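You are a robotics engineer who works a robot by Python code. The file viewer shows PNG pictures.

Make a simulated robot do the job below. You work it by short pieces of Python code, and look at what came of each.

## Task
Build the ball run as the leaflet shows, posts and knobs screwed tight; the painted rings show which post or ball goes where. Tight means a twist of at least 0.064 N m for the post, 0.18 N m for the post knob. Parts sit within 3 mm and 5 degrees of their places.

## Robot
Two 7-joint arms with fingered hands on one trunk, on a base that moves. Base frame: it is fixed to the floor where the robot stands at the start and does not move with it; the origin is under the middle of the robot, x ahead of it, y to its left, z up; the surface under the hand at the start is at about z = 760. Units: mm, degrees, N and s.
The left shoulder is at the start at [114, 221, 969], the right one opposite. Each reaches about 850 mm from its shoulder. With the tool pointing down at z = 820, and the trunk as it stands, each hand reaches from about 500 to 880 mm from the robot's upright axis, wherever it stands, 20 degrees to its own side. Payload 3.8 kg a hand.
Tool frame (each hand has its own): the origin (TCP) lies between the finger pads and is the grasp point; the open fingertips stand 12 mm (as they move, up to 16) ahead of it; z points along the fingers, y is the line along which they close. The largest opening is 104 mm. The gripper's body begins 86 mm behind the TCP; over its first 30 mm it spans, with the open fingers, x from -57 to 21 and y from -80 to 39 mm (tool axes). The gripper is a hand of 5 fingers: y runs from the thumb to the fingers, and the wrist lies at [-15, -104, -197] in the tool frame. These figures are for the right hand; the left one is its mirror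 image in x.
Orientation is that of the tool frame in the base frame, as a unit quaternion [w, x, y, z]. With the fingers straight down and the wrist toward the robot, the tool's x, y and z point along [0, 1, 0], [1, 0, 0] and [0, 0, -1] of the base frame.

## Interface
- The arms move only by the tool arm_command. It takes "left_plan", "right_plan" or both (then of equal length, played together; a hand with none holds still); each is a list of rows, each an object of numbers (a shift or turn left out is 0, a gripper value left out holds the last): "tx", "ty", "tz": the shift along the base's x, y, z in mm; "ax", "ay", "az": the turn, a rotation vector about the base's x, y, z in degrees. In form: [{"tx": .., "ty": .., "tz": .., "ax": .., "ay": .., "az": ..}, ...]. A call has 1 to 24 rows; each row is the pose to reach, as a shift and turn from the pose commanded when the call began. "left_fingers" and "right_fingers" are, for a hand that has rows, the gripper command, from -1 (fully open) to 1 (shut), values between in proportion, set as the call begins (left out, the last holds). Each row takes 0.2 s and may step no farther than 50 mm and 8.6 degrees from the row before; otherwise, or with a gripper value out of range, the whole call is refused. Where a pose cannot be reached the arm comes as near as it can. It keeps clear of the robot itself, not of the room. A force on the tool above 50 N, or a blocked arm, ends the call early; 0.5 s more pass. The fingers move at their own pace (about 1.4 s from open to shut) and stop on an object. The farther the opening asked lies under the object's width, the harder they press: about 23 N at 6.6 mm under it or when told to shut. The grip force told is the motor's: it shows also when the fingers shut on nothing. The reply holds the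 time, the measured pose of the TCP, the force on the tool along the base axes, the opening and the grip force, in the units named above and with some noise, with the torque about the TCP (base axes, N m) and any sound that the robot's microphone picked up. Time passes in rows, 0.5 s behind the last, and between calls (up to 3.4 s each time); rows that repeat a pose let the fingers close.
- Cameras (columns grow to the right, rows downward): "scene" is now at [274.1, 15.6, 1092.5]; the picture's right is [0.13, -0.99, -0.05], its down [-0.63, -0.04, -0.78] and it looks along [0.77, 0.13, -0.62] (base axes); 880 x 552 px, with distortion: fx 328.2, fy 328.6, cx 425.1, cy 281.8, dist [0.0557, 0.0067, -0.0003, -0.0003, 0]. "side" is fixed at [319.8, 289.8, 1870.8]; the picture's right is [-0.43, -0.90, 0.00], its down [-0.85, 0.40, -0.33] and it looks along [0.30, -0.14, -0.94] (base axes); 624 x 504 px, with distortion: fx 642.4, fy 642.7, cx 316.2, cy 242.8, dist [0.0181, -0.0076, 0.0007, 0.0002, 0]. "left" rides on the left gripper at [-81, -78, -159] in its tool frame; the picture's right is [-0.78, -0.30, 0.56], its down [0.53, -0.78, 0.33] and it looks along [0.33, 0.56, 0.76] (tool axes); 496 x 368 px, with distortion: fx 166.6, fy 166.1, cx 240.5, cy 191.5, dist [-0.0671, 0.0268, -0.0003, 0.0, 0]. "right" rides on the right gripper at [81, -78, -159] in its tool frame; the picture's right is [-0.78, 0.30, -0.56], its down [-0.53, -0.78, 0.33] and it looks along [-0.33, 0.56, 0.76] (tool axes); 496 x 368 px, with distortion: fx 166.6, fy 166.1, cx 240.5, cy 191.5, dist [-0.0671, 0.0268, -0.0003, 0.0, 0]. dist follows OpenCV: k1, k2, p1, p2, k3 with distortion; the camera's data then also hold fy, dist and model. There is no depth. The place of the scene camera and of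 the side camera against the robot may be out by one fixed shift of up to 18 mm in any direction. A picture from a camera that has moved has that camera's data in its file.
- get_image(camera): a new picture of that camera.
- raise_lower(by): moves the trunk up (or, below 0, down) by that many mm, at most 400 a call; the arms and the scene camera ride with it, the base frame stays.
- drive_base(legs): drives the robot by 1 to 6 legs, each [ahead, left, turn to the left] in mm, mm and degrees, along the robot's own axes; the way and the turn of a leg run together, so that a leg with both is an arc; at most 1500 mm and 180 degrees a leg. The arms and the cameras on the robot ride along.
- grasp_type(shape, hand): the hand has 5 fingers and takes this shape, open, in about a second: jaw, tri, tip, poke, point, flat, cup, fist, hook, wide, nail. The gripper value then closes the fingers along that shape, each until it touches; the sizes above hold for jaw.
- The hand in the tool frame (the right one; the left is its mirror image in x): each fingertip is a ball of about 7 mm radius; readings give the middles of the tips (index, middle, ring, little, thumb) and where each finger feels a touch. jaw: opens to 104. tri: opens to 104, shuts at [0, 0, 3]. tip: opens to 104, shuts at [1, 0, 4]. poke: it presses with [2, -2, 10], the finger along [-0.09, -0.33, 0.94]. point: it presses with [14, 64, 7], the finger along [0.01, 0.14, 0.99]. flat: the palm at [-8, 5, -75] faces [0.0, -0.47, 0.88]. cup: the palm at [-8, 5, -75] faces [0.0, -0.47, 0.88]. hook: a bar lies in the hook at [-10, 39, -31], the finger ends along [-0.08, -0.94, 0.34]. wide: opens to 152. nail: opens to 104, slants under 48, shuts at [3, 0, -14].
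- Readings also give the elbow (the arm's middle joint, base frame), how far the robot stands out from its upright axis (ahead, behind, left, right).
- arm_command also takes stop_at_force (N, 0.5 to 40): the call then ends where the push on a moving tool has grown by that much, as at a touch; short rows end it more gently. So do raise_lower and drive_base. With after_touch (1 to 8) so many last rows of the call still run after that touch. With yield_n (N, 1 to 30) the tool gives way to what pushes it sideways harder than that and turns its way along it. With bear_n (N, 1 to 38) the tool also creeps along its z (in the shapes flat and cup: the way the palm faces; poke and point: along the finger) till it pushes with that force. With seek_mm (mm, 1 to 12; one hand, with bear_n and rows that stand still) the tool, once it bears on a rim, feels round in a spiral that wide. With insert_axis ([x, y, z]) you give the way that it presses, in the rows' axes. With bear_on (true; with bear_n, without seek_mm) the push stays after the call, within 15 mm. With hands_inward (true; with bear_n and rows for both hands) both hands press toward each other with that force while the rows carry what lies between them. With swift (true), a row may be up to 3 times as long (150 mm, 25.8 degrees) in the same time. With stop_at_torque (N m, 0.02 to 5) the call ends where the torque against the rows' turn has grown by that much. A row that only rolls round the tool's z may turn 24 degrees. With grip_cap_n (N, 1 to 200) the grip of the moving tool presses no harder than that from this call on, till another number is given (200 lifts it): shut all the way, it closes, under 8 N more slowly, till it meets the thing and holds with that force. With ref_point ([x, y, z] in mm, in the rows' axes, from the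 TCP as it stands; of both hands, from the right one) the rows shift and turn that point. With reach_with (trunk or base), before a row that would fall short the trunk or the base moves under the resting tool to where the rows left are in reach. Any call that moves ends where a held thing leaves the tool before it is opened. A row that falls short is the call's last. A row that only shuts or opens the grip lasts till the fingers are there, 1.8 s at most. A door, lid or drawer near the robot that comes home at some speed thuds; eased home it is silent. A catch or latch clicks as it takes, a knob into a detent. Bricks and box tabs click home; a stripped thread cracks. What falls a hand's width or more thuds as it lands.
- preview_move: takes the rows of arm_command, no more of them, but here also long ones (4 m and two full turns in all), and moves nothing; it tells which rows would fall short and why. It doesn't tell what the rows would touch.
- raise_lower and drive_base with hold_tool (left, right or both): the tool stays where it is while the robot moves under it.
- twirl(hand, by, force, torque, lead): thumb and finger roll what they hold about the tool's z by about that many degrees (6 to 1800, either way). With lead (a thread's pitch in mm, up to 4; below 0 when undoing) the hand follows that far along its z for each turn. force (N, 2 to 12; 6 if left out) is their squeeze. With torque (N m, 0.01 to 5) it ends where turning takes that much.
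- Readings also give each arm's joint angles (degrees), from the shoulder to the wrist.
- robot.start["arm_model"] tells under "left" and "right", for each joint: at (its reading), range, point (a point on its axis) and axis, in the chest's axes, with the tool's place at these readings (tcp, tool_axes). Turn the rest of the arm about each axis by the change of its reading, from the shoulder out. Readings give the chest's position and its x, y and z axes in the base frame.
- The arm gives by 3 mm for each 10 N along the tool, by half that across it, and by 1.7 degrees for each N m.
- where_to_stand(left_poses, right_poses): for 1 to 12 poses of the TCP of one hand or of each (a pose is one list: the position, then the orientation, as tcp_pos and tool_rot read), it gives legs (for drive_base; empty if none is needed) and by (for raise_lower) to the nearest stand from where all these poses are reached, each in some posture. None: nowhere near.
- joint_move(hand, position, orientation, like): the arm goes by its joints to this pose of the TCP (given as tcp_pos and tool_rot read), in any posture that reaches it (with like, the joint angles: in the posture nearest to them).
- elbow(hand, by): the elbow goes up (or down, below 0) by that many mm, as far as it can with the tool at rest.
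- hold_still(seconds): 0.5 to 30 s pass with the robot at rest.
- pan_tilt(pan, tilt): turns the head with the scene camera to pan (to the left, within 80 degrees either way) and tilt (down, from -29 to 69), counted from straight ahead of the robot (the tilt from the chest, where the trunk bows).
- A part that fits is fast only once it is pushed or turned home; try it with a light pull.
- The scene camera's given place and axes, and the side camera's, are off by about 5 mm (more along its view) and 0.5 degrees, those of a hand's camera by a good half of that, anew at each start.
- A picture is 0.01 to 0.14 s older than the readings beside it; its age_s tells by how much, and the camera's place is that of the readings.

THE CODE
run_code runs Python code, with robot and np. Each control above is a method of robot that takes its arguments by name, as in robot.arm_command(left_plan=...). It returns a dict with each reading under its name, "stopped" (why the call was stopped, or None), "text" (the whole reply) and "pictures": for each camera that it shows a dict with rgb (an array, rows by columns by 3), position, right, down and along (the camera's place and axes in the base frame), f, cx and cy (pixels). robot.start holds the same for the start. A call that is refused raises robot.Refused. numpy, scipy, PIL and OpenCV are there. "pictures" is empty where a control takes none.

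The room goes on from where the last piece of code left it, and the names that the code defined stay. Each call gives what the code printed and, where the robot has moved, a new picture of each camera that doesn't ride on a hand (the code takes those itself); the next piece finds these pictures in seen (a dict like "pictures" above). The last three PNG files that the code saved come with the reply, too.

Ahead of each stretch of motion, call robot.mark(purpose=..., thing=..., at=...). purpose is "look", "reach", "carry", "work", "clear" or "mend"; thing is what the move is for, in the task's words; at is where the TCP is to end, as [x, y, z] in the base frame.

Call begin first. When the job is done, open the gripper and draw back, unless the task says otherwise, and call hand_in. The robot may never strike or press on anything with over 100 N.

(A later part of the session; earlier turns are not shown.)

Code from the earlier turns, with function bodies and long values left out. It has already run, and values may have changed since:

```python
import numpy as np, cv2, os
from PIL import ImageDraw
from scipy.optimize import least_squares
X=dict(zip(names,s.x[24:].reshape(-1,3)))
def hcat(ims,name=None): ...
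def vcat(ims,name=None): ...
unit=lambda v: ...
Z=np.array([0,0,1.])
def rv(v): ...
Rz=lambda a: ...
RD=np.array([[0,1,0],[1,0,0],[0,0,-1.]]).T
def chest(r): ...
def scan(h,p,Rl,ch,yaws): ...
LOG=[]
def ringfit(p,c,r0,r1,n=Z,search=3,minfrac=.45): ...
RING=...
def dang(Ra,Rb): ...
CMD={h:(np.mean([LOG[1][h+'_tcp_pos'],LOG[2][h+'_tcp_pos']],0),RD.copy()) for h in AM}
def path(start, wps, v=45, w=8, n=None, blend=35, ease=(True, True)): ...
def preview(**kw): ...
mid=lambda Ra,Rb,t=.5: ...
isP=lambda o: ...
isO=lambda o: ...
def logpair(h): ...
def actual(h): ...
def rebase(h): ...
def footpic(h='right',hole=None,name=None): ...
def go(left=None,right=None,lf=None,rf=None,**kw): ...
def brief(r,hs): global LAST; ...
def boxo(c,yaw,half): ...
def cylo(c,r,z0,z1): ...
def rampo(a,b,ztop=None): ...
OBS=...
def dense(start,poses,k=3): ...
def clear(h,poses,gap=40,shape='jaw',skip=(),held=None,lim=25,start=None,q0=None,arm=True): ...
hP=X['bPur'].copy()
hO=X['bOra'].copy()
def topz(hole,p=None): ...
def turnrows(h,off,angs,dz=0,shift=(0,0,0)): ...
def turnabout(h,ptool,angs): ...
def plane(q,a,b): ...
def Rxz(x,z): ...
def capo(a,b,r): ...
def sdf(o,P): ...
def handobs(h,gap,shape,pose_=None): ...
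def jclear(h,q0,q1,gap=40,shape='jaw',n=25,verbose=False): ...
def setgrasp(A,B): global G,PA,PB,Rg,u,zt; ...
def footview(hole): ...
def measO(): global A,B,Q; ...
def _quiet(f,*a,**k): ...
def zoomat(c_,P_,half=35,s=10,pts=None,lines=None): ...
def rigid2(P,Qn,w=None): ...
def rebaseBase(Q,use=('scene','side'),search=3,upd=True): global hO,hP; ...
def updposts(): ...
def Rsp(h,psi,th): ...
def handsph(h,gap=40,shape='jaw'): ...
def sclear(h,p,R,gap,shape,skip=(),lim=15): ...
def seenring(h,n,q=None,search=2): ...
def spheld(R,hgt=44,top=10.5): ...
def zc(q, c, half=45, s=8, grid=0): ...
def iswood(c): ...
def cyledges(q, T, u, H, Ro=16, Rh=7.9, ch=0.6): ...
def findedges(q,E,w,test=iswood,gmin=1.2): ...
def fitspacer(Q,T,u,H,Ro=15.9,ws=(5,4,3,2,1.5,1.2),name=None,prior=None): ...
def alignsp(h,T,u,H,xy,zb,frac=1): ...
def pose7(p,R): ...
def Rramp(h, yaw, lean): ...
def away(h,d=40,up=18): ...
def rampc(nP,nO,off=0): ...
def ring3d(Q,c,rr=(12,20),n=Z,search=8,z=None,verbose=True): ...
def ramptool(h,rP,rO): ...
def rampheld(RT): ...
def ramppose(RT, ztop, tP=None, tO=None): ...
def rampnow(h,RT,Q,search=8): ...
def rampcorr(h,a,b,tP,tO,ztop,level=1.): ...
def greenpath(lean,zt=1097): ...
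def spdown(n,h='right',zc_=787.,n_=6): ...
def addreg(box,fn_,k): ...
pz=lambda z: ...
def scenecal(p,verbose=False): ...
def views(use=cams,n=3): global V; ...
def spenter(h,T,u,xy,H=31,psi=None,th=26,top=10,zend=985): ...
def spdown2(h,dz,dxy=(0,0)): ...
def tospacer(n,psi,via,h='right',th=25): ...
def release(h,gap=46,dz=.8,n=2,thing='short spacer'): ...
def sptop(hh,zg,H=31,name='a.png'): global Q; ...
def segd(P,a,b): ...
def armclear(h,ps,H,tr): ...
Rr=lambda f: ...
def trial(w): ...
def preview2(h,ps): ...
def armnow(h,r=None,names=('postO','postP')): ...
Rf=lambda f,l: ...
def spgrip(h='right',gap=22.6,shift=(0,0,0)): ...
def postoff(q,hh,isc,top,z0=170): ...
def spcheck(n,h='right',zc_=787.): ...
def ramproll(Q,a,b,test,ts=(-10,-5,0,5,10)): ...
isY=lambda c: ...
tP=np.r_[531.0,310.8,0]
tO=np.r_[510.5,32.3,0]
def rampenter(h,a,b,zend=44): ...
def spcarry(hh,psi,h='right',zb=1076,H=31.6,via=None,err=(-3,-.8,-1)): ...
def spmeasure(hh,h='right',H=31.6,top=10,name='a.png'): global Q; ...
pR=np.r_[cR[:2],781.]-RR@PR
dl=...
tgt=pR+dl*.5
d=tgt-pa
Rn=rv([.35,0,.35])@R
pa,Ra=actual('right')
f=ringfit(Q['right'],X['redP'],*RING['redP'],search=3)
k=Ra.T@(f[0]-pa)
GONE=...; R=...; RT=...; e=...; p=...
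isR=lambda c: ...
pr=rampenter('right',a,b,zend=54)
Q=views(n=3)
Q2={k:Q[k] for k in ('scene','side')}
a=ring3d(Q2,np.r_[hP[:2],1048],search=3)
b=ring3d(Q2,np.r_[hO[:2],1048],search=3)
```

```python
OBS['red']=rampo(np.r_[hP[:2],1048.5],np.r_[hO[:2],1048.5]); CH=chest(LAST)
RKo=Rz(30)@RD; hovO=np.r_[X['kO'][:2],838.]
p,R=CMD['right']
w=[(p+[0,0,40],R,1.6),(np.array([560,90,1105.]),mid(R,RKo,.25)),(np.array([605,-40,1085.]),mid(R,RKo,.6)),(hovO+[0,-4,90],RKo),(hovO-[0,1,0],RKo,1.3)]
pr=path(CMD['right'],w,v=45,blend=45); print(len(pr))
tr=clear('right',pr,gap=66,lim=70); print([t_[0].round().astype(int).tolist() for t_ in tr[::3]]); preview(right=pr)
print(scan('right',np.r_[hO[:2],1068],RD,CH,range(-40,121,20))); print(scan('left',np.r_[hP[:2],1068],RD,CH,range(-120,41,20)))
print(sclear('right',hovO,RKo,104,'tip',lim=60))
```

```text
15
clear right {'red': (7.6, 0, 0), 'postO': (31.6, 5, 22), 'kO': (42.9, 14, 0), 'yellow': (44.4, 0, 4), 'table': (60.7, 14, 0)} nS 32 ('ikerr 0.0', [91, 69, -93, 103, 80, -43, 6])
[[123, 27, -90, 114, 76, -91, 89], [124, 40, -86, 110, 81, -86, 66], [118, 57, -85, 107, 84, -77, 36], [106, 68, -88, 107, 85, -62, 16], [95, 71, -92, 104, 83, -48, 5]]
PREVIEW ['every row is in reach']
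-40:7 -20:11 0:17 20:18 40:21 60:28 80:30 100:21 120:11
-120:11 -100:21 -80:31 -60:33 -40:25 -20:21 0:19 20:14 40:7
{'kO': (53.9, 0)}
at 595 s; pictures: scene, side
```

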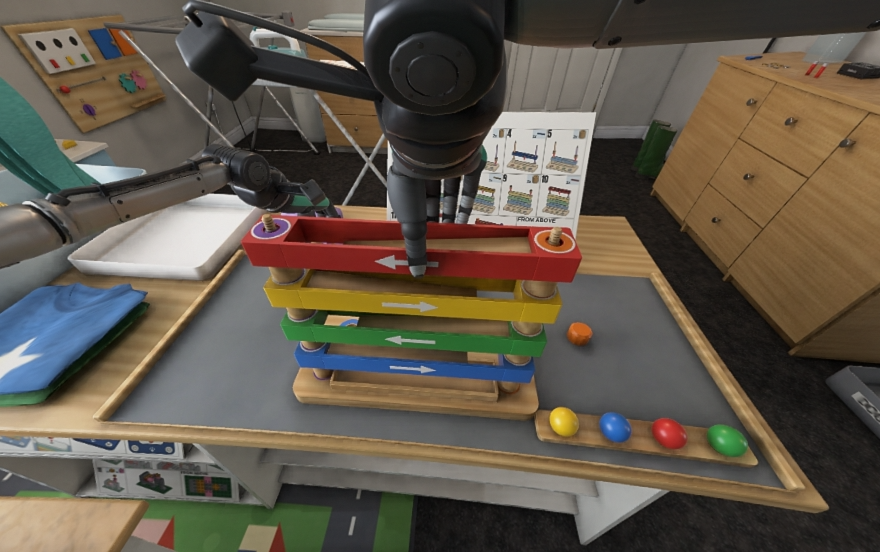

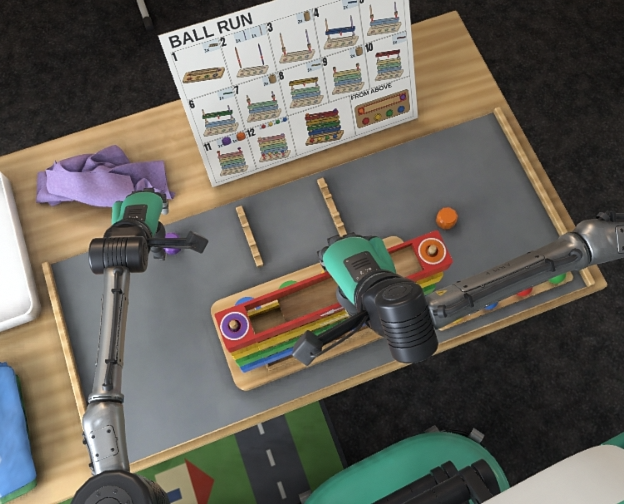

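```python
r=go(right=release('right',dz=0,n=3,thing='red ramp')+pr[:2],rf=66)
robot.mark(purpose='reach',thing='post knobs',at=[float(v) for v in hovO])
r=go(right=pr[2:]+[pr[-1]])
for h in ('right','left'):
    r=robot.grasp_type(shape='tip',hand=h); brief(r,[h])
Q=views(n=4)
vcat([hcat([zc(Q[k],X[n]-[0,0,11],30,8) for k in ('scene','side',h)]) for h,n in (('left','kP'),('right','kO'))],'a.png')
```

```text
t 597.0  
  right [ 523.9  154.3 1073.9] err [ 1.06 -0.31 -0.26] [-0.2  0.1 -0.4] F [-0.1, 0.5, 0.1]  M [0.01, 0.03, 0.01] gap 65.8 grip 0.3 q [124, 28, -88, 112, 78, -92, 86] touch 
t 600.1  
  right [ 614.1 -110.2  838.2] err [0.1 0.9 0.2] [-0.2  0.1 -0.4] F [0.2, 0.2, -0.1]  M [0.0, -0.02, -0.02] gap 65.8 grip 0.1 q [94, 69, -96, 103, 80, -43, 7] touch 
t 601.0  
  right [ 613.9 -110.4  838.5] err [-0.1  0.7  0.5] [-0.3  0.  -0.4] F [-0.3, 0.3, -1.1]  M [0.03, 0.02, 0.03] gap 97.0 grip 0.1 q [94, 70, -96, 103, 80, -43, 7] touch 
t 602.1  
  left [781.6 363.  843.4] err [-1.6  1.2  1.4] [-0.1 -0.3 -0.1] F [0.4, -0.2, -0.6]  M [0.01, 0.01, 0.03] gap 100.5 grip 0.1 q [91, 34, -88, 56, 84, -46, 3] touch
at 602 s; pictures: scene, side, a.png
```

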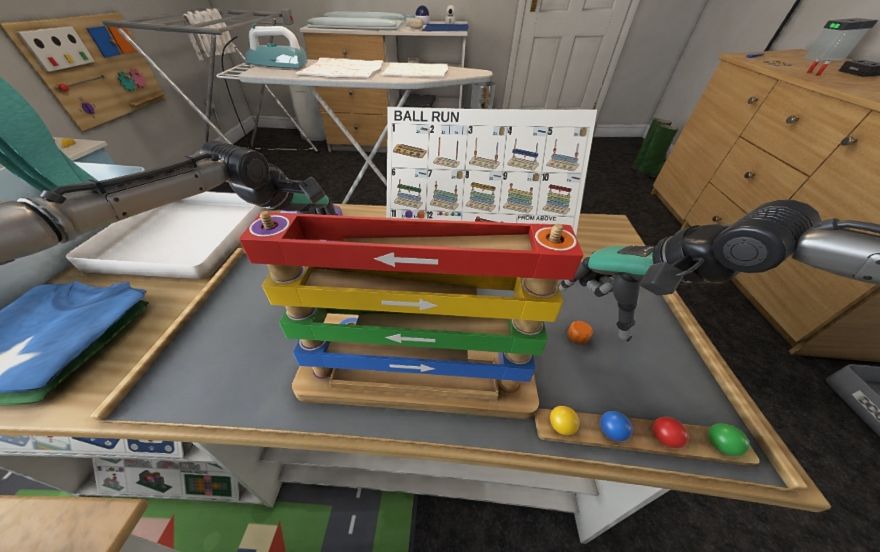

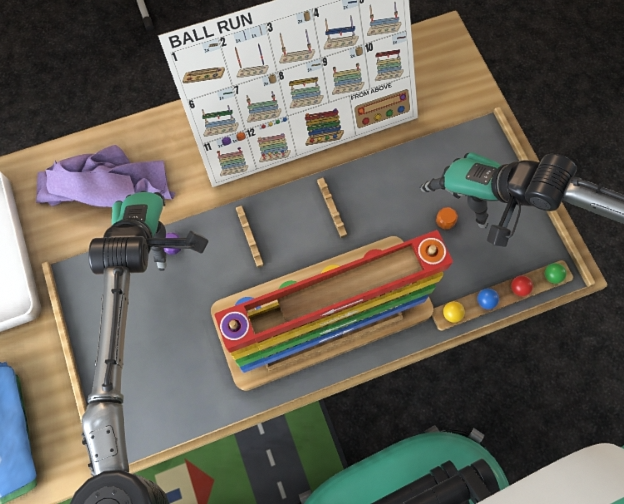

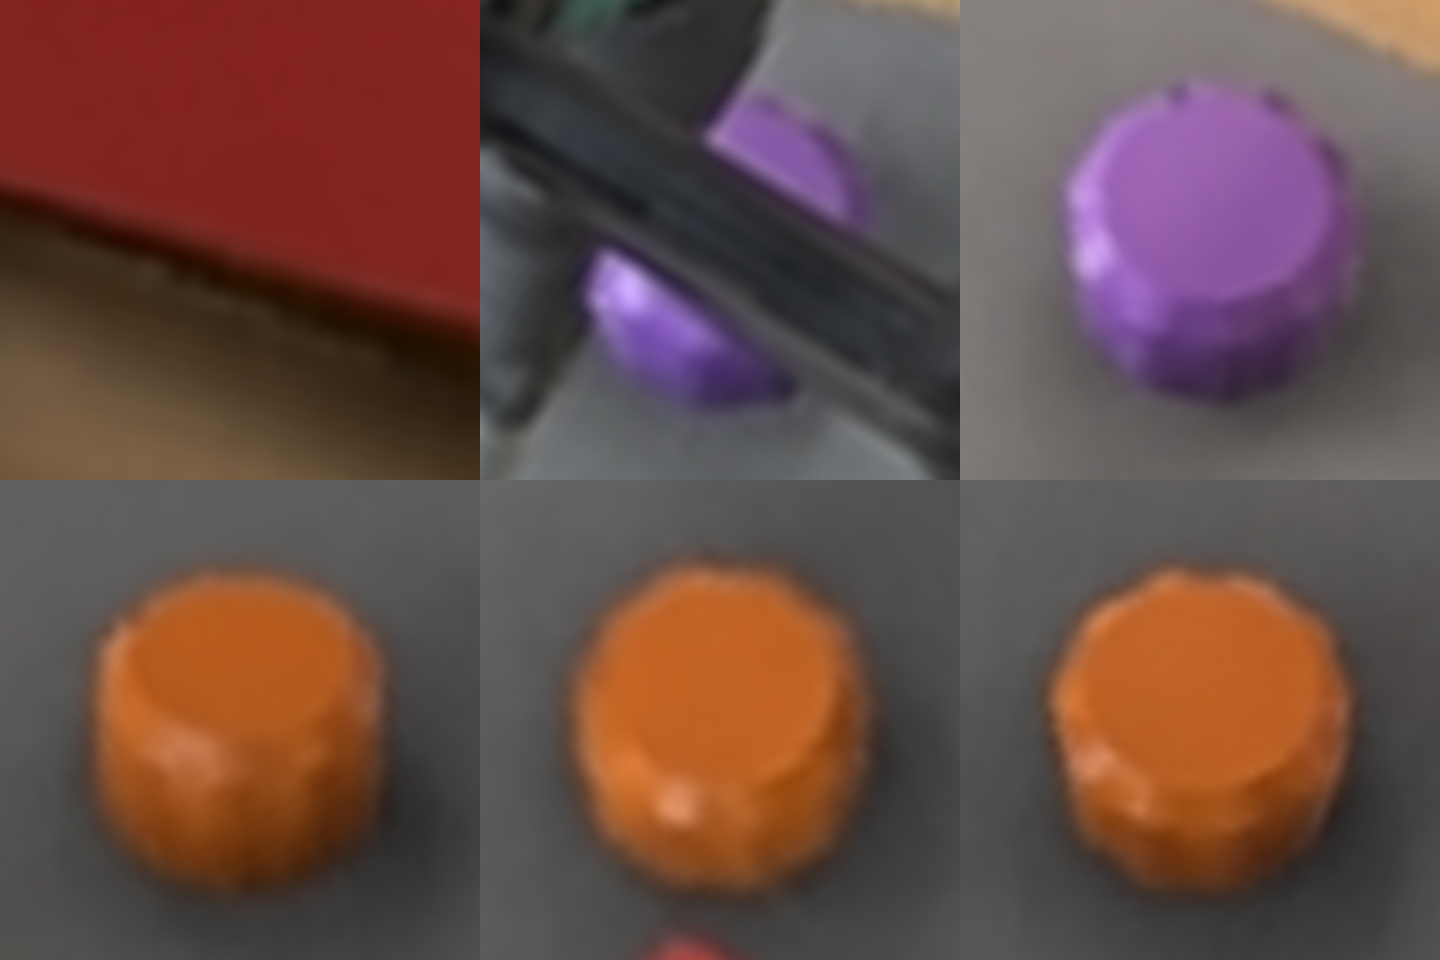

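```python
KN=dict(H=23.,R=17.7,rt=14.3,ch=3.5,rb=17.,cb=.8)
def knobedges(q,B,u,K=KN):
    circles=[(K['H'],K['rt']),(K['H']-K['ch'],K['R']),(K['cb'],K['R']),(0,K['rb'])]; C=B+u*K['H']/2
    v=unit(C-q['position']); n=unit(np.cross(u,v)); f=np.cross(n,v); f=f if f@u>0 else -f; out=[]
    for a in np.radians(np.arange(4,360,8)):
        m=np.cos(a)*f+np.sin(a)*n; m0=m
        for it in range(2):
            mp=m-u*(m@u); best=max(circles,key=lambda c:c[0]*(m@u)+c[1]*np.linalg.norm(mp)); p=B+u*best[0]+unit(mp)*best[1]
            vv=unit(p-q['position']); m=unit(m0-vv*(m0@vv))
        out.append((p,m,1 if best[0]>10 else 2))
    if abs(v@u)<.8:
        for t_ in np.arange(3,K['H']-K['ch']-1,2.):
            for s in (-1,1): out.append((B+u*t_+s*n*K['R'],s*n,0))
    return out
tO_=lambda c:c[0]>55 and c[2]<.5*c[0] and .28*c[0]<c[1]<.68*c[0]
tP_=lambda c:c[2]>45 and c[2]>1.3*c[1] and c[0]>c[1]*1.1
def fitknob(Q,B,u,test,fixz=False,fixu=False,ws=(4,3,2,1.5),name=None,K=KN,sizes=False):
    B=np.array(B,float);u=unit(u)
    for w in ws:
        ob=[]
        for c,q in Q.items():
            E=knobedges(q,B,u,K); F=findedges(q,E,w,test=test,gmin=.8); ob+=[(c,e[0],e[1],e[2],f) for e,f in zip(E,F) if f is not None]
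        P=np.array([o[1] for o in ob]);M=np.array([o[2] for o in ob]);d=np.array([(o[4]-o[1])@o[2] for o in ob]);Kk=np.array([o[3] for o in ob])
        C=B+u*K['H']/2; e1=unit(np.cross(u,[0,1,0]));e2=np.cross(u,e1)
        J=np.c_[M,(np.cross(e1,P-C)*M).sum(1)/20,(np.cross(e2,P-C)*M).sum(1)/20,np.ones(len(d)),(M@u)*(Kk==1)]
        pw=np.array([.02,.02,50 if fixz else .02,50 if fixu else .3,50 if fixu else .3,1,.05 if sizes else 50])
        f=least_squares(lambda x:np.r_[J@x-d],np.zeros(7)) if False else None
        x=np.zeros(7)
        for it in range(12):
            wt=1/(1+((J@x-d)/max(.4,w/3))**2) if it else np.ones(len(d)); x=np.linalg.solve((J*wt[:,None]).T@J+np.diag(pw**2),(J*wt[:,None]).T@d)
        u=unit(u+np.cross(e1*x[3]+e2*x[4],u)/20); B=C+x[:3]-u*K['H']/2
    rs=J@x-d; print('  n',{c:(sum(o[0]==c for o in ob),round(float(np.median(np.abs([r_ for r_,o in zip(rs,ob) if o[0]==c] or [0]))),2)) for c in Q},'dr,dH',x[5:].round(2),'bottom',B.round(2),'lean',np.degrees(u[:2]).round(1))
    if name is not None:
        ims=[]
        for c,q in Q.items():
            cc=B+u*K['H']/2; im=zc(q,cc,35,7); dr=ImageDraw.Draw(im); v=unit(cc-q['position']); U=unit(np.cross(v,Z)); W=np.cross(U,v)
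            def px(p):
                dd=p-q['position']; pp=q['position']+dd*((cc-q['position'])@v)/(dd@v)-cc; return (pp@U+35)*7,(35-pp@W)*7
            for e in knobedges(q,B,u,K): a,b=px(e[0]); dr.ellipse([a-1,b-1,a+1,b+1],fill=(0,255,0))
            for o in ob:
                if o[0]==c: a,b=px(o[4]); dr.ellipse([a-1,b-1,a+1,b+1],fill=(255,0,0))
            ims.append(im)
        name.append(hcat(ims))
    return B,u
ims=[]; b0=np.r_[X['kO'][:2],765.8]
fitknob({k:Q[k] for k in ('scene','side')},b0,Z,tO_,fixz=True,fixu=True,sizes=True,name=ims)
BO,_=fitknob({'right':Q['right']},b0,Z,tO_,fixz=True,fixu=True,sizes=False,name=ims)
BP,_=fitknob({'left':Q['left']},np.r_[X['kP'][:2],765.8],Z,tP_,fixz=True,fixu=True,name=ims)
vcat([ims[0],hcat(ims[1:])],'a.png')
```

```text
n {'scene': (36, 0.08), 'side': (18, 0.06)} dr,dH [-0.09  0.17] bottom [ 613.7  -109.83  765.8 ] lean [-0.  0.]
  n {'right': (37, 0.13)} dr,dH [-0.07 -0.  ] bottom [ 613.4  -110.01  765.8 ] lean [0. 0.]
  n {'left': (15, 0.06)} dr,dH [-0.01  0.  ] bottom [783.79 358.96 765.8 ] lean [-0.  0.]
at 602 s; pictures: a.png
```

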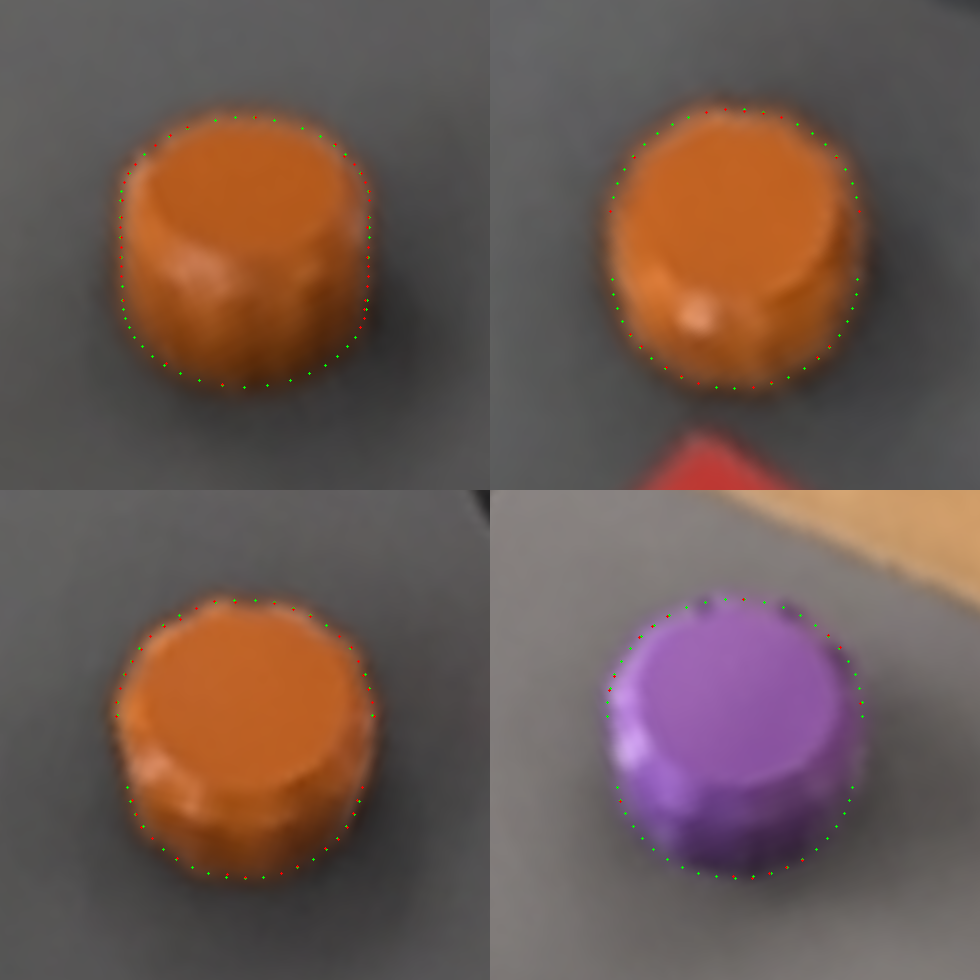

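```python
KT={'left':np.array([-.4,0,3.6]),'right':np.array([.4,0,3.6])}; pls={}
for h,B_ in (('left',BP),('right',BO)):
    pa,Ra=actual(h); p,R=CMD[h]; tgt=np.r_[B_[:2],778.7]-R@KT[h]; d=tgt-pa; Rn=R@Ra.T@R; print(h,d,dang(Ra,R))
    pls[h]=path(CMD[h],[(p+d*[1,1,.45],Rn),(p+d,Rn,1.6)],v=16,n=6,blend=10); print(sclear(h,tgt,R,50,'tip',['lhand'],lim=30))
robot.mark(purpose='reach',thing='post knobs',at=[float(v) for v in pls['right'][-1][0]])
r=go(left=pls['left']+[pls['left'][-1]],right=pls['right']+[pls['right'][-1]],lf=50,rf=50)
Q=views(('left','right'),n=4); ims=[]; KK={}
for h,B_,t_ in (('left',BP,tP_),('right',BO,tO_)):
    b,_=fitknob({h:Q[h]},B_,Z,t_,fixz=True,fixu=True,name=ims); pa,Ra=actual(h); KK[h]=Ra.T@(b+[0,0,12.9]-pa); print(h,'in tool',KK[h],(Ra.T@Z),r[h+'_fingertips'][0],r[h+'_fingertips'][4])
hcat(ims).save('a.png')
```

```text
left [  1.68  -3.14 -61.1 ] [-0.07 -0.38 -0.14]
{'table': (5.0, 0), 'kP': (6.0, 22)}
right [ -0.52   0.39 -54.73] [-0.33 -0.02 -0.46]
{'table': (5.0, 0), 'kO': (6.5, 0)}
t 604.5  
  left [784.2 360.4 780. ] err [-0.68  1.74 -0.9 ] [-0.  -0.2 -0.3] F [0.0, -0.2, -0.8]  M [-0.01, -0.03, 0.01] gap 50.7 grip 0.1 q [84, 28, -87, 47, 85, -40, -2] touch 
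  right [ 613.7 -110.5  782.4] err [ 0.22  0.21 -0.87] [-0.6 -0.  -0.5] F [0.4, 0.5, 0.0]  M [0.01, -0.04, 0.0] gap 48.8 grip 0.1 q [89, 67, -99, 100, 77, -35, 8] touch 
  n {'left': (26, 0.19)} dr,dH [-0.04 -0.  ] bottom [783.33 359.71 765.8 ] lean [ 0. -0.]
left in tool [-1.71 -0.25  3.08] [ 0. -0. -1.] [0.4, 32.1, 3.8] [0.9, -33.6, 2.5]
  n {'right': (38, 0.19)} dr,dH [-0.03 -0.  ] bottom [ 612.55 -110.33  765.8 ] lean [0. 0.]
right in tool [-0.22 -0.65  4.23] [-0. -0. -1.] [-0.5, 32.0, 3.4] [0.5, -33.3, 2.9]
at 605 s; pictures: scene, side, a.png
```

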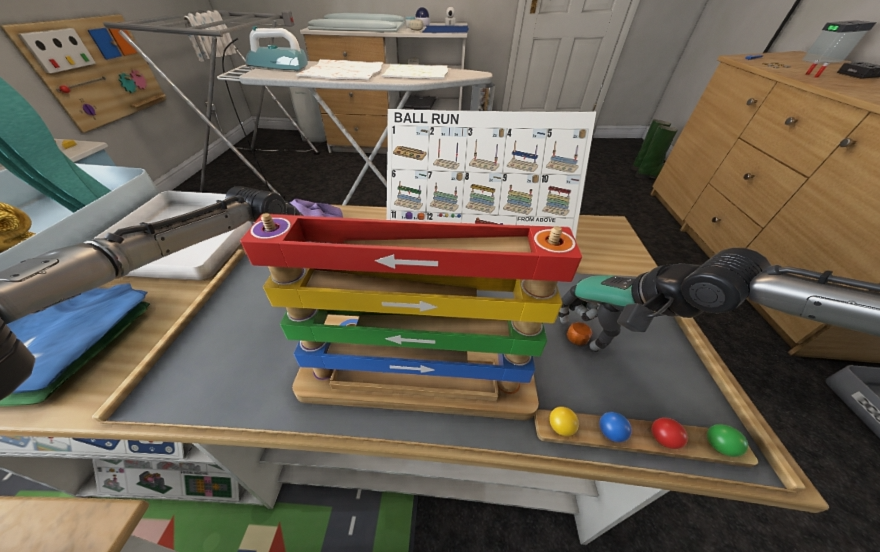

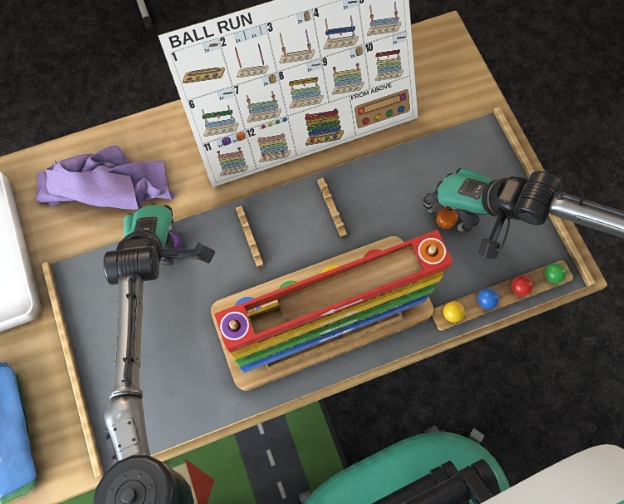

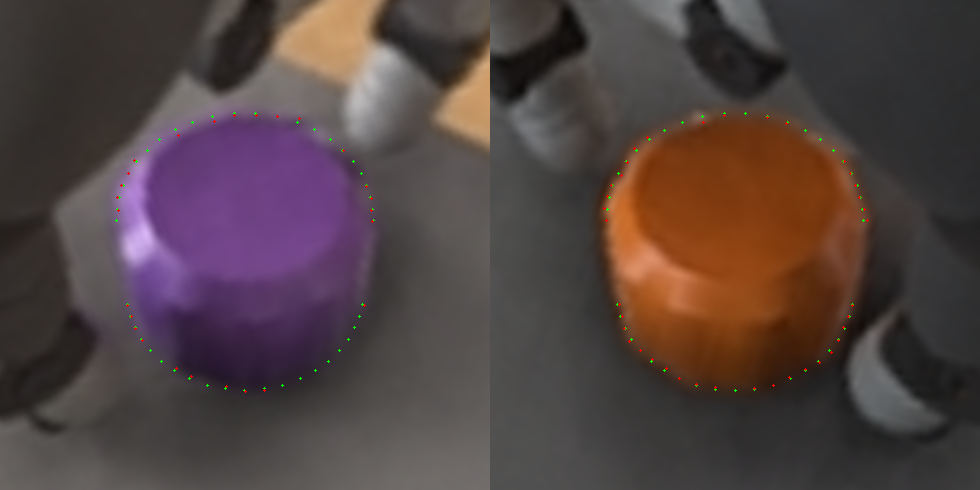

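```python
pl=(CMD['left'][0]+CMD['left'][1]@np.array([-1.9,0,-.3]),CMD['left'][1]); pr=(CMD['right'][0]+CMD['right'][1]@np.array([0,-.3,.3]),CMD['right'][1])
r=go(left=[pl]*4,right=[pr]*4,lf=30,rf=30)
Q=views(('left','right'),n=4); ims=[]
for h,B_,t_ in (('left',BP,tP_),('right',BO,tO_)):
    b,_=fitknob({h:Q[h]},B_,Z,t_,fixz=True,fixu=True,name=ims); pa,Ra=actual(h); KK[h]=Ra.T@(b-pa); print(h,'bottom in tool',KK[h],r[h+'_fingertips'][0],r[h+'_fingertips'][4])
hcat(ims).save('a.png')
```

```text
t 605.8  
  left [783.1 357.9 782.1] err [-1.13  1.03  0.9 ] [-0.1 -0.3 -0.3] F [0.1, -0.4, 0.2] [-0.14, -0.03, 0.03] M [0.0, 0.0, -0.02] gap 29.8 grip 7.7 q [84, 28, -87, 48, 84, -40, -1] touch [[0.6, 16.0, 4.2], None, None, None, [0.0, -17.7, 2.9]]
  right [ 613.6 -110.6  782.3] err [ 0.38  0.26 -0.67] [-0.6 -0.  -0.5] F [-0.1, 0.7, -0.1] [0.07, 0.06, 0.17] M [0.02, -0.02, 0.02] gap 33.9 grip 18.7 q [89, 67, -99, 100, 77, -35, 8] touch [[6.1, 17.3, 2.5], None, None, None, [-2.8, -16.7, 1.4]]
  n {'left': (26, 0.15)} dr,dH [-0.03 -0.  ] bottom [784.1  357.63 765.8 ] lean [-0.  0.]
left bottom in tool [ 1.06  0.03 15.93] [-0.1, 20.9, 4.5] [-0.1, -23.4, 3.0]
  n {'right': (33, 0.17)} dr,dH [ 0.04 -0.  ] bottom [ 612.76 -108.54  765.8 ] lean [-0. -0.]
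right bottom in tool [ 1.37  0.49 17.12] [6.5, 21.2, 4.3] [-2.6, -22.3, 2.1]
at 606 s; pictures: scene, side, a.png
```

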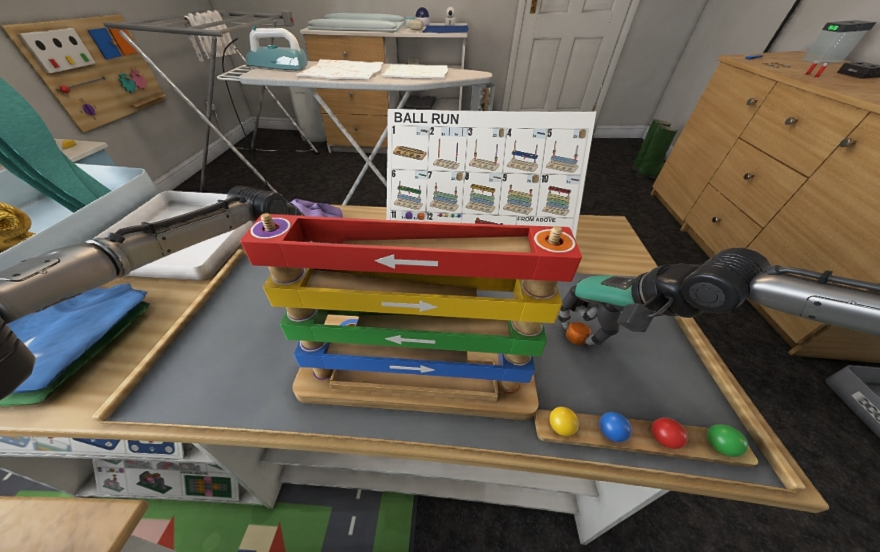

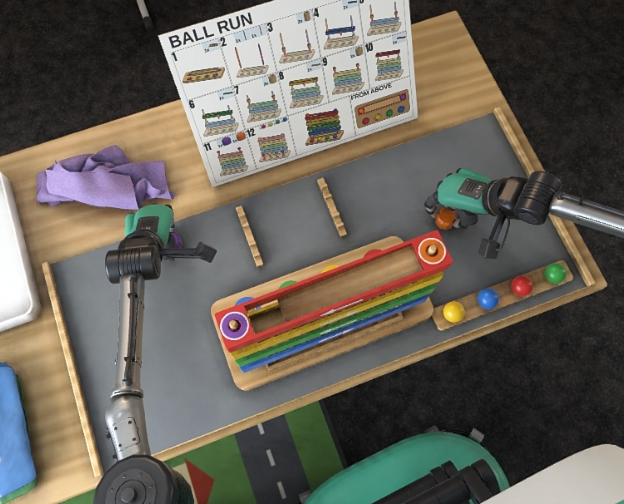

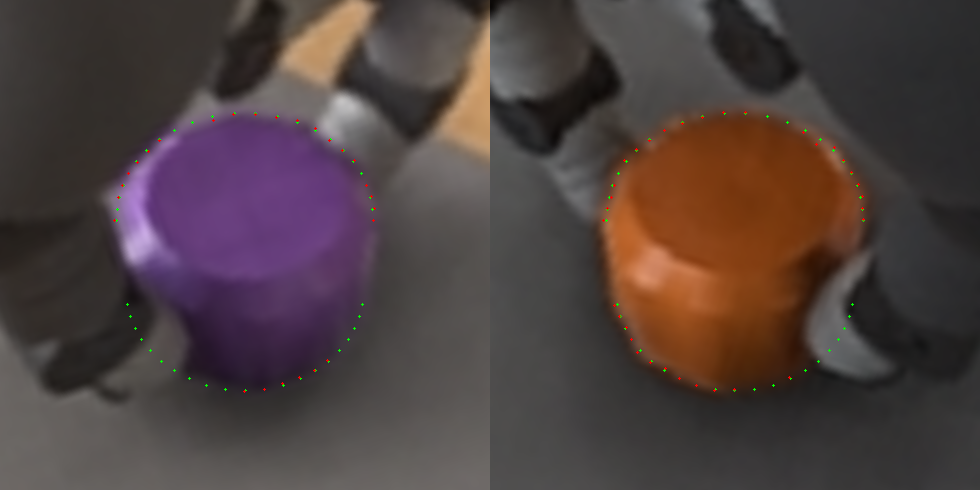

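```python
r=go(right=[CMD['right']]*2,rf=33.3); print(r['right_fingertips'],r['left_grip_force'],r['left_fingertips'])
Q=views(('right',),n=3); b,_=fitknob(Q,BO,Z,tO_,fixz=True,fixu=True); pa,Ra=actual('right'); KK['right']=Ra.T@(b-pa); print(KK)
```

```text
t 606.7  
  right [ 613.5 -110.6  782.4] err [ 0.28  0.26 -0.57] [-0.6 -0.  -0.5] F [-0.1, 0.0, -0.9] [0.1, 0.18, 0.06] M [0.0, 0.03, -0.02] gap 35.5 grip 6.1 q [89, 67, -99, 100, 77, -35, 8] touch [[6.3, 17.3, 3.9], None, None, None, [-3.1, -17.2, 2.6]]
[[5.2, 23.0, 3.6], [-8.7, -4.5, -50.7], [-24.8, -8.2, -59.0], [-35.9, -8.7, -65.3], [-3.0, -24.0, 2.8]] 0.6 [[0.4, 22.1, 5.4], [9.5, -4.0, -52.8], [25.1, -6.6, -59.6], [36.3, -7.7, -66.4], [0.4, -23.4, 2.3]]
  n {'right': (33, 0.17)} dr,dH [ 0.01 -0.  ] bottom [ 613.22 -109.42  765.8 ] lean [ 0. -0.]
{'left': array([ 1.06,  0.03, 15.93]), 'right': array([ 0.34,  0.51, 17.23])}
at 607 s; pictures: scene, side
```

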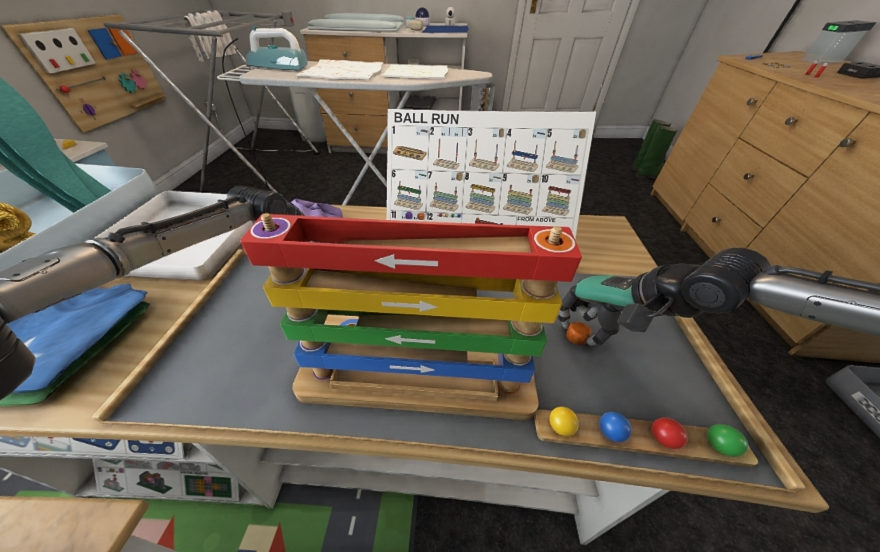

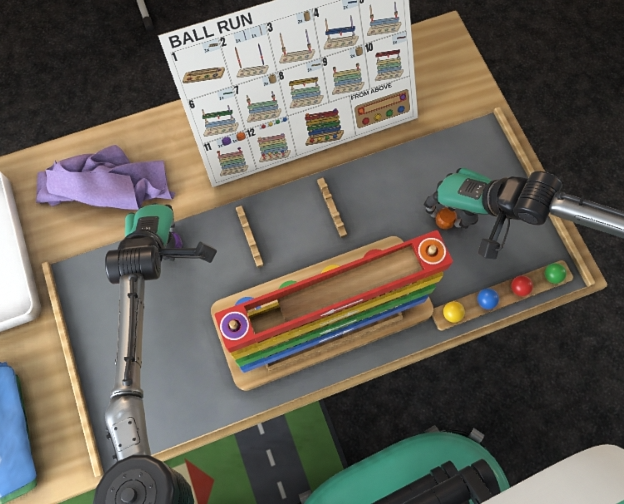

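```python
r=go(left=[CMD['left']]*2,lf=27.8); print(r['left_fingertips'],r['right_grip_force'])
Q=views(('left',),n=3); b,_=fitknob(Q,BP,Z,tP_,fixz=True,fixu=True); pa,Ra=actual('left'); KK['left']=Ra.T@(b-pa); print(KK)
OBS.pop('lhand',None); OBS.pop('kO'); OBS.pop('kP')
RE={'left':Rz(-15)@RD,'right':Rz(40)@RD}; ERR={'left':np.array([-1,1.5,0]),'right':np.array([-.5,0,-1])}; TT={'left':tP,'right':tO}; pls={}
for h in ('left','right'):
    p,R=CMD[h]; Rn=R@actual(h)[1].T@RE[h]; e=np.r_[TT[h][:2],1073.]-RE[h]@KK[h]-ERR[h]; dirv=unit((p-e)*[1,1,0])
    w=[(p+[0,0,45],R,1.5),(e+dirv*90+[0,0,-10],mid(R,Rn,.8)),(e+dirv*25+[0,0,20],Rn,1.3),(e,Rn,2)]
    pls[h]=path(CMD[h],w,v=44,blend=30,n=14); clear(h,pls[h],gap=32,shape='tip',held=np.array([[0,0,4.,20]]),lim=45)
    print([np.linalg.norm(a[0]-b[0]).round() for a,b in zip([CMD[h]]+pls[h],pls[h])])
preview(**pls)
```

```text
t 607.8  
  left [782.8 357.7 782. ] err [-1.43  0.83  0.8 ] [-0.1 -0.3 -0.3] F [0.0, 0.0, -0.1] [-0.03, -0.11, 0.23] M [0.0, 0.01, -0.02] gap 29.4 grip 6.5 q [84, 29, -87, 48, 84, -40, -1] touch [[0.3, 15.6, 4.0], None, None, None, [0.1, -18.0, 4.0]]
[[0.3, 20.4, 3.7], [7.4, -4.1, -55.0], [23.7, -6.8, -61.6], [35.6, -8.1, -68.0], [0.1, -23.5, 3.3]] 0.6
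  n {'left': (23, 0.14)} dr,dH [-0.09 -0.  ] bottom [783.92 357.36 765.8 ] lean [ 0. -0.]
{'left': array([ 1.03,  0.14, 15.85]), 'right': array([ 0.34,  0.51, 17.23])}
clear left {'table': (-3.5, 0, 32), 'postP': (2.8, 13, 32), 'red': (16.3, 13, 32)} nS 33 ('ikerr 0.0', [115, 61, -77, 121, 84, -83, 47])
[np.float64(15.0), np.float64(28.0), np.float64(39.0), np.float64(41.0), np.float64(41.0), np.float64(41.0), np.float64(41.0), np.float64(41.0), np.float64(41.0), np.float64(34.0), np.float64(32.0), np.float64(25.0), np.float64(16.0), np.float64(8.0)]
clear right {'table': (-2.1, 0, 32), 'postO': (5.2, 13, 32), 'red': (18.7, 13, 32)} nS 33 ('ikerr 0.0', [115, 61, -77, 120, 97, -75, 23])
[np.float64(14.0), np.float64(26.0), np.float64(35.0), np.float64(39.0), np.float64(39.0), np.float64(39.0), np.float64(39.0), np.float64(39.0), np.float64(37.0), np.float64(30.0), np.float64(30.0), np.float64(21.0), np.float64(15.0), np.float64(8.0)]
PREVIEW ['every row is in reach']
at 608 s; pictures: scene, side
```

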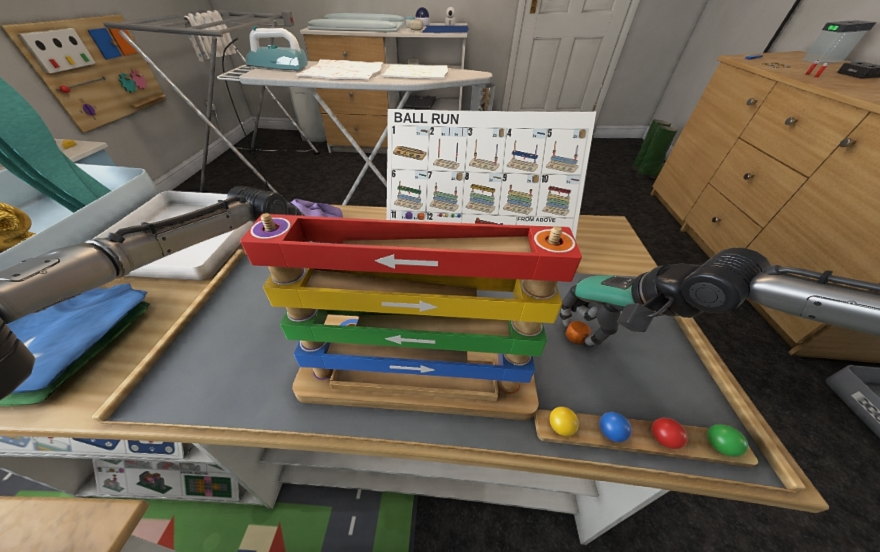

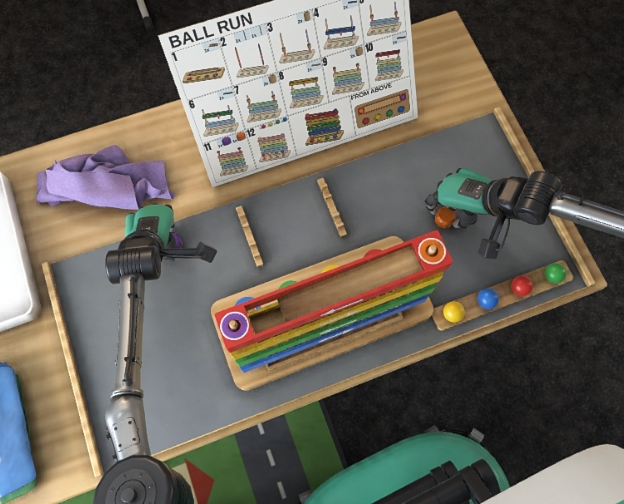

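```python
for r_ in LOG[-4:]:
    print(r_['clock'],[(h,r_[h+'_finger_gap'],r_[h+'_grip_force'],r_.get(h+'_touch'),r_[h+'_fingertips'][0],r_[h+'_fingertips'][4]) for h in ('left','right')])
print(LOG[-1]['text'])
print([(r_['clock'],r_['right_grip_force'],r_['right_finger_gap']) for r_ in LOG if r_['clock']<286 and r_['right_grip_force']>1][:60])
```

```text
604.5 [('left', 50.7, 0.1, None, [0.4, 32.1, 3.8], [0.9, -33.6, 2.5]), ('right', 48.8, 0.1, None, [-0.5, 32.0, 3.4], [0.5, -33.3, 2.9])]
605.8 [('left', 29.8, 7.7, [[0.6, 16.0, 4.2], None, None, None, [0.0, -17.7, 2.9]], [-0.1, 20.9, 4.5], [-0.1, -23.4, 3.0]), ('right', 33.9, 18.7, [[6.1, 17.3, 2.5], None, None, None, [-2.8, -16.7, 1.4]], [6.5, 21.2, 4.3], [-2.6, -22.3, 2.1])]
606.7 [('left', 28.1, 0.6, [[-0.2, 15.6, 5.2], None, None, None, [-0.4, -18.1, 2.7]], [0.4, 22.1, 5.4], [0.4, -23.4, 2.3]), ('right', 35.5, 6.1, [[6.3, 17.3, 3.9], None, None, None, [-3.1, -17.2, 2.6]], [5.2, 23.0, 3.6], [-3.0, -24.0, 2.8])]
607.8 [('left', 29.4, 6.5, [[0.3, 15.6, 4.0], None, None, None, [0.1, -18.0, 4.0]], [0.3, 20.4, 3.7], [0.1, -23.5, 3.3]), ('right', 31.8, 0.6, [[2.0, 19.1, 4.0], None, None, None, [-1.3, -15.7, 2.8]], [0.2, 24.8, 4.6], [-0.9, -21.8, 2.4])]
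clock: 607.8
left_tcp_pos: [782.8, 357.7, 782.0]
left_tool_rot: [0.0, 0.82, 0.572, -0.001]
left_force: [0.0, 0.0, -0.1]
left_mean force: [-0.03, -0.11, 0.23]
left_moment: [0.0, 0.01, -0.02]
left_finger_gap: 29.4
left_grip_force: 6.5
left_shape: tip
left_fingertips: [[0.3, 20.4, 3.7], [7.4, -4.1, -55.0], [23.7, -6.8, -61.6], [35.6, -8.1, -68.0], [0.1, -23.5, 3.3]]
left_touch: [[0.3, 15.6, 4.0], -, -, -, [0.1, -18.0, 4.0]]
left_joint angles: [84.5, 28.6, -87.4, 47.7, 84.3, -40.5, -1.1]
left_elbow: [385.2, 496.5, 1046.1]
right_tcp_pos: [613.6, -110.5, 782.5]
right_tool_rot: [0.001, 0.5, 0.866, -0.002]
right_force: [0.0, 0.6, 0.0]
right_mean force: [0.3, 0.12, 0.05]
right_moment: [0.03, 0.0, 0.01]
right_finger_gap: 31.8
right_grip_force: 0.6
right_shape: tip
right_fingertips: [[0.2, 24.8, 4.6], [-8.7, -4.5, -50.7], [-24.7, -7.4, -59.6], [-35.9, -8.7, -65.3], [-0.9, -21.8, 2.4]]
right_touch: [[2.0, 19.1, 4.0], -, -, -, [-1.3, -15.7, 2.8]]
right_joint angles: [88.9, 66.7, -99.4, 99.6, 76.9, -35.3, 7.6]
right_elbow: [261.3, -319.1, 1089.7]
left joints allow a turn about the tool's z of: [20.0, -80.0]
trunk travel left (down, up): [-201.0, 256.0]
robot x, y, heading: [62.9, 161.1, -0.1]
stands out: [768.0, 379.0, 388.0, 555.0]
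chest position: [80.3, 151.3, 1127.3]
chest axes: [[0.9859, 0.0022, -0.1674], [-0.0008, 1.0, 0.0083], [0.1674, -0.008, 0.9859]]
head pan, tilt: [0.0, 34.0]
[(12.7, 22.7, 10.0), (15.7, 19.4, 12.4), (20.4, 9.7, 10.9), (21.7, 14.0, 9.4), (22.9, 14.4, 9.5), (25.8, 14.2, 9.4), (26.7, 13.7, 9.4), (33.1, 11.3, 8.5), (34.5, 11.1, 8.5), (109.0, 18.4, 8.6), (183.3, 14.8, 7.7), (186.8, 6.7, 0.0), (190.8, 6.4, 0.0), (195.4, 6.5, 0.0), (196.3, 6.4, 0.0), (200.3, 6.7, 0.0), (200.3, 6.7, 0.0), (201.7, 7.2, 0.0), (203.0, 6.9, 0.0), (203.0, 6.9, 0.0)]
at 608 s; pictures: none, as the robot has not moved
```

```python
r=go(left=[CMD['left']]*3,right=[CMD['right']]*3,lf=15,rf=15,grip_cap_n=6); print(r['left_fingertips'][::4],r['right_fingertips'][::4])
if all(3<r[h+'_grip_force']<10 and r[h+'_finger_gap']>26 for h in ('left','right')):
    robot.mark(purpose='carry',thing='post knobs',at=[float(v) for v in pls['right'][-1][0]])
    r=go(left=pls['left']+[pls['left'][-1]],right=pls['right']+[pls['right'][-1]]); print(r['left_fingertips'][::4],r['right_fingertips'][::4])
    Q=views(n=4); ims=[]; KB={}
    for h,t_ in (('left',tP_),('right',tO_)):
        pa,Ra=actual(h); q3={k:Q[k] for k in ('scene','side',h)}
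        KB[h]=fitknob(q3,pa+Ra@KK[h],Z,t_,name=ims); print(h,'in tool',(Ra.T@(KB[h][0]-pa)).round(2),(Ra.T@KB[h][1]).round(3),'off',(KB[h][0]-TT[h])[:2].round(2))
    vcat(ims,'a.png')
```

```text
t 608.8  
  left [782.8 357.8 782. ] err [-1.43  0.93  0.8 ] [-0.1 -0.3 -0.3] F [0.0, -0.1, 0.1] [-0.05, -0.09, 0.34] M [0.02, 0.01, 0.0] gap 29.6 grip 5.1 q [84, 29, -87, 48, 84, -40, -1] touch [[-0.1, 16.2, 4.6], None, None, None, [0.1, -18.4, 3.6]]
  right [ 613.6 -110.5  782.3] err [ 0.38  0.36 -0.67] [-0.6 -0.  -0.5] F [0.8, -0.5, 0.3] [0.1, -0.01, -0.33] M [0.0, -0.01, -0.02] gap 32.4 grip 5.5 q [89, 67, -99, 100, 77, -35, 8] touch [[0.8, 18.2, 4.9], None, None, None, [-3.3, -16.0, 3.0]]
[[0.3, 20.4, 3.7], [-0.5, -24.2, 2.9]] [[1.0, 22.2, 4.4], [-3.5, -21.6, 2.0]]
t 612.7  
  left [ 532.5  309.7 1090.2] err [0.91 1.36 1.35] [ 0.3 -0.4 -0.3] F [-0.5, 0.1, -0.4]  M [-0.01, -0.03, 0.01] gap 29.6 grip 6.0 q [118, 62, -80, 121, 85, -82, 46] touch [[0.0, 15.9, 3.6], None, None, None, [-0.4, -18.1, 2.5]]
  right [ 511.8   32.3 1091. ] err [ 0.97  0.58 -0.23] [-0.3 -0.3 -0.5] F [0.0, -1.1, -0.6]  M [0.01, -0.03, 0.01] gap 30.7 grip 5.6 q [118, 60, -80, 120, 97, -74, 24] touch [[1.1, 18.2, 3.9], None, None, None, [-5.3, -16.3, 3.0]]
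[[0.3, 20.4, 3.7], [-0.5, -24.2, 2.9]] [[1.0, 22.2, 4.4], [-5.5, -20.9, 3.1]]
  n {'scene': (39, 0.14), 'side': (0, 0.0), 'left': (21, 0.27)} dr,dH [-0. -0.] bottom [ 531.98  308.09 1074.1 ] lean [-1.4 -0. ]
left in tool [ 0.54  0.55 15.91] [-0.   -0.02 -1.  ] off [ 0.98 -2.71]
  n {'scene': (48, 0.13), 'side': (8, 0.38), 'right': (33, 0.17)} dr,dH [-0.27  0.  ] bottom [ 512.91   32.59 1075.46] lean [-4.3  1.9]
right in tool [-1.45  1.35 14.96] [ 0.07 -0.03 -1.  ] off [2.41 0.29]
at 613 s; pictures: scene, side, a.png
```

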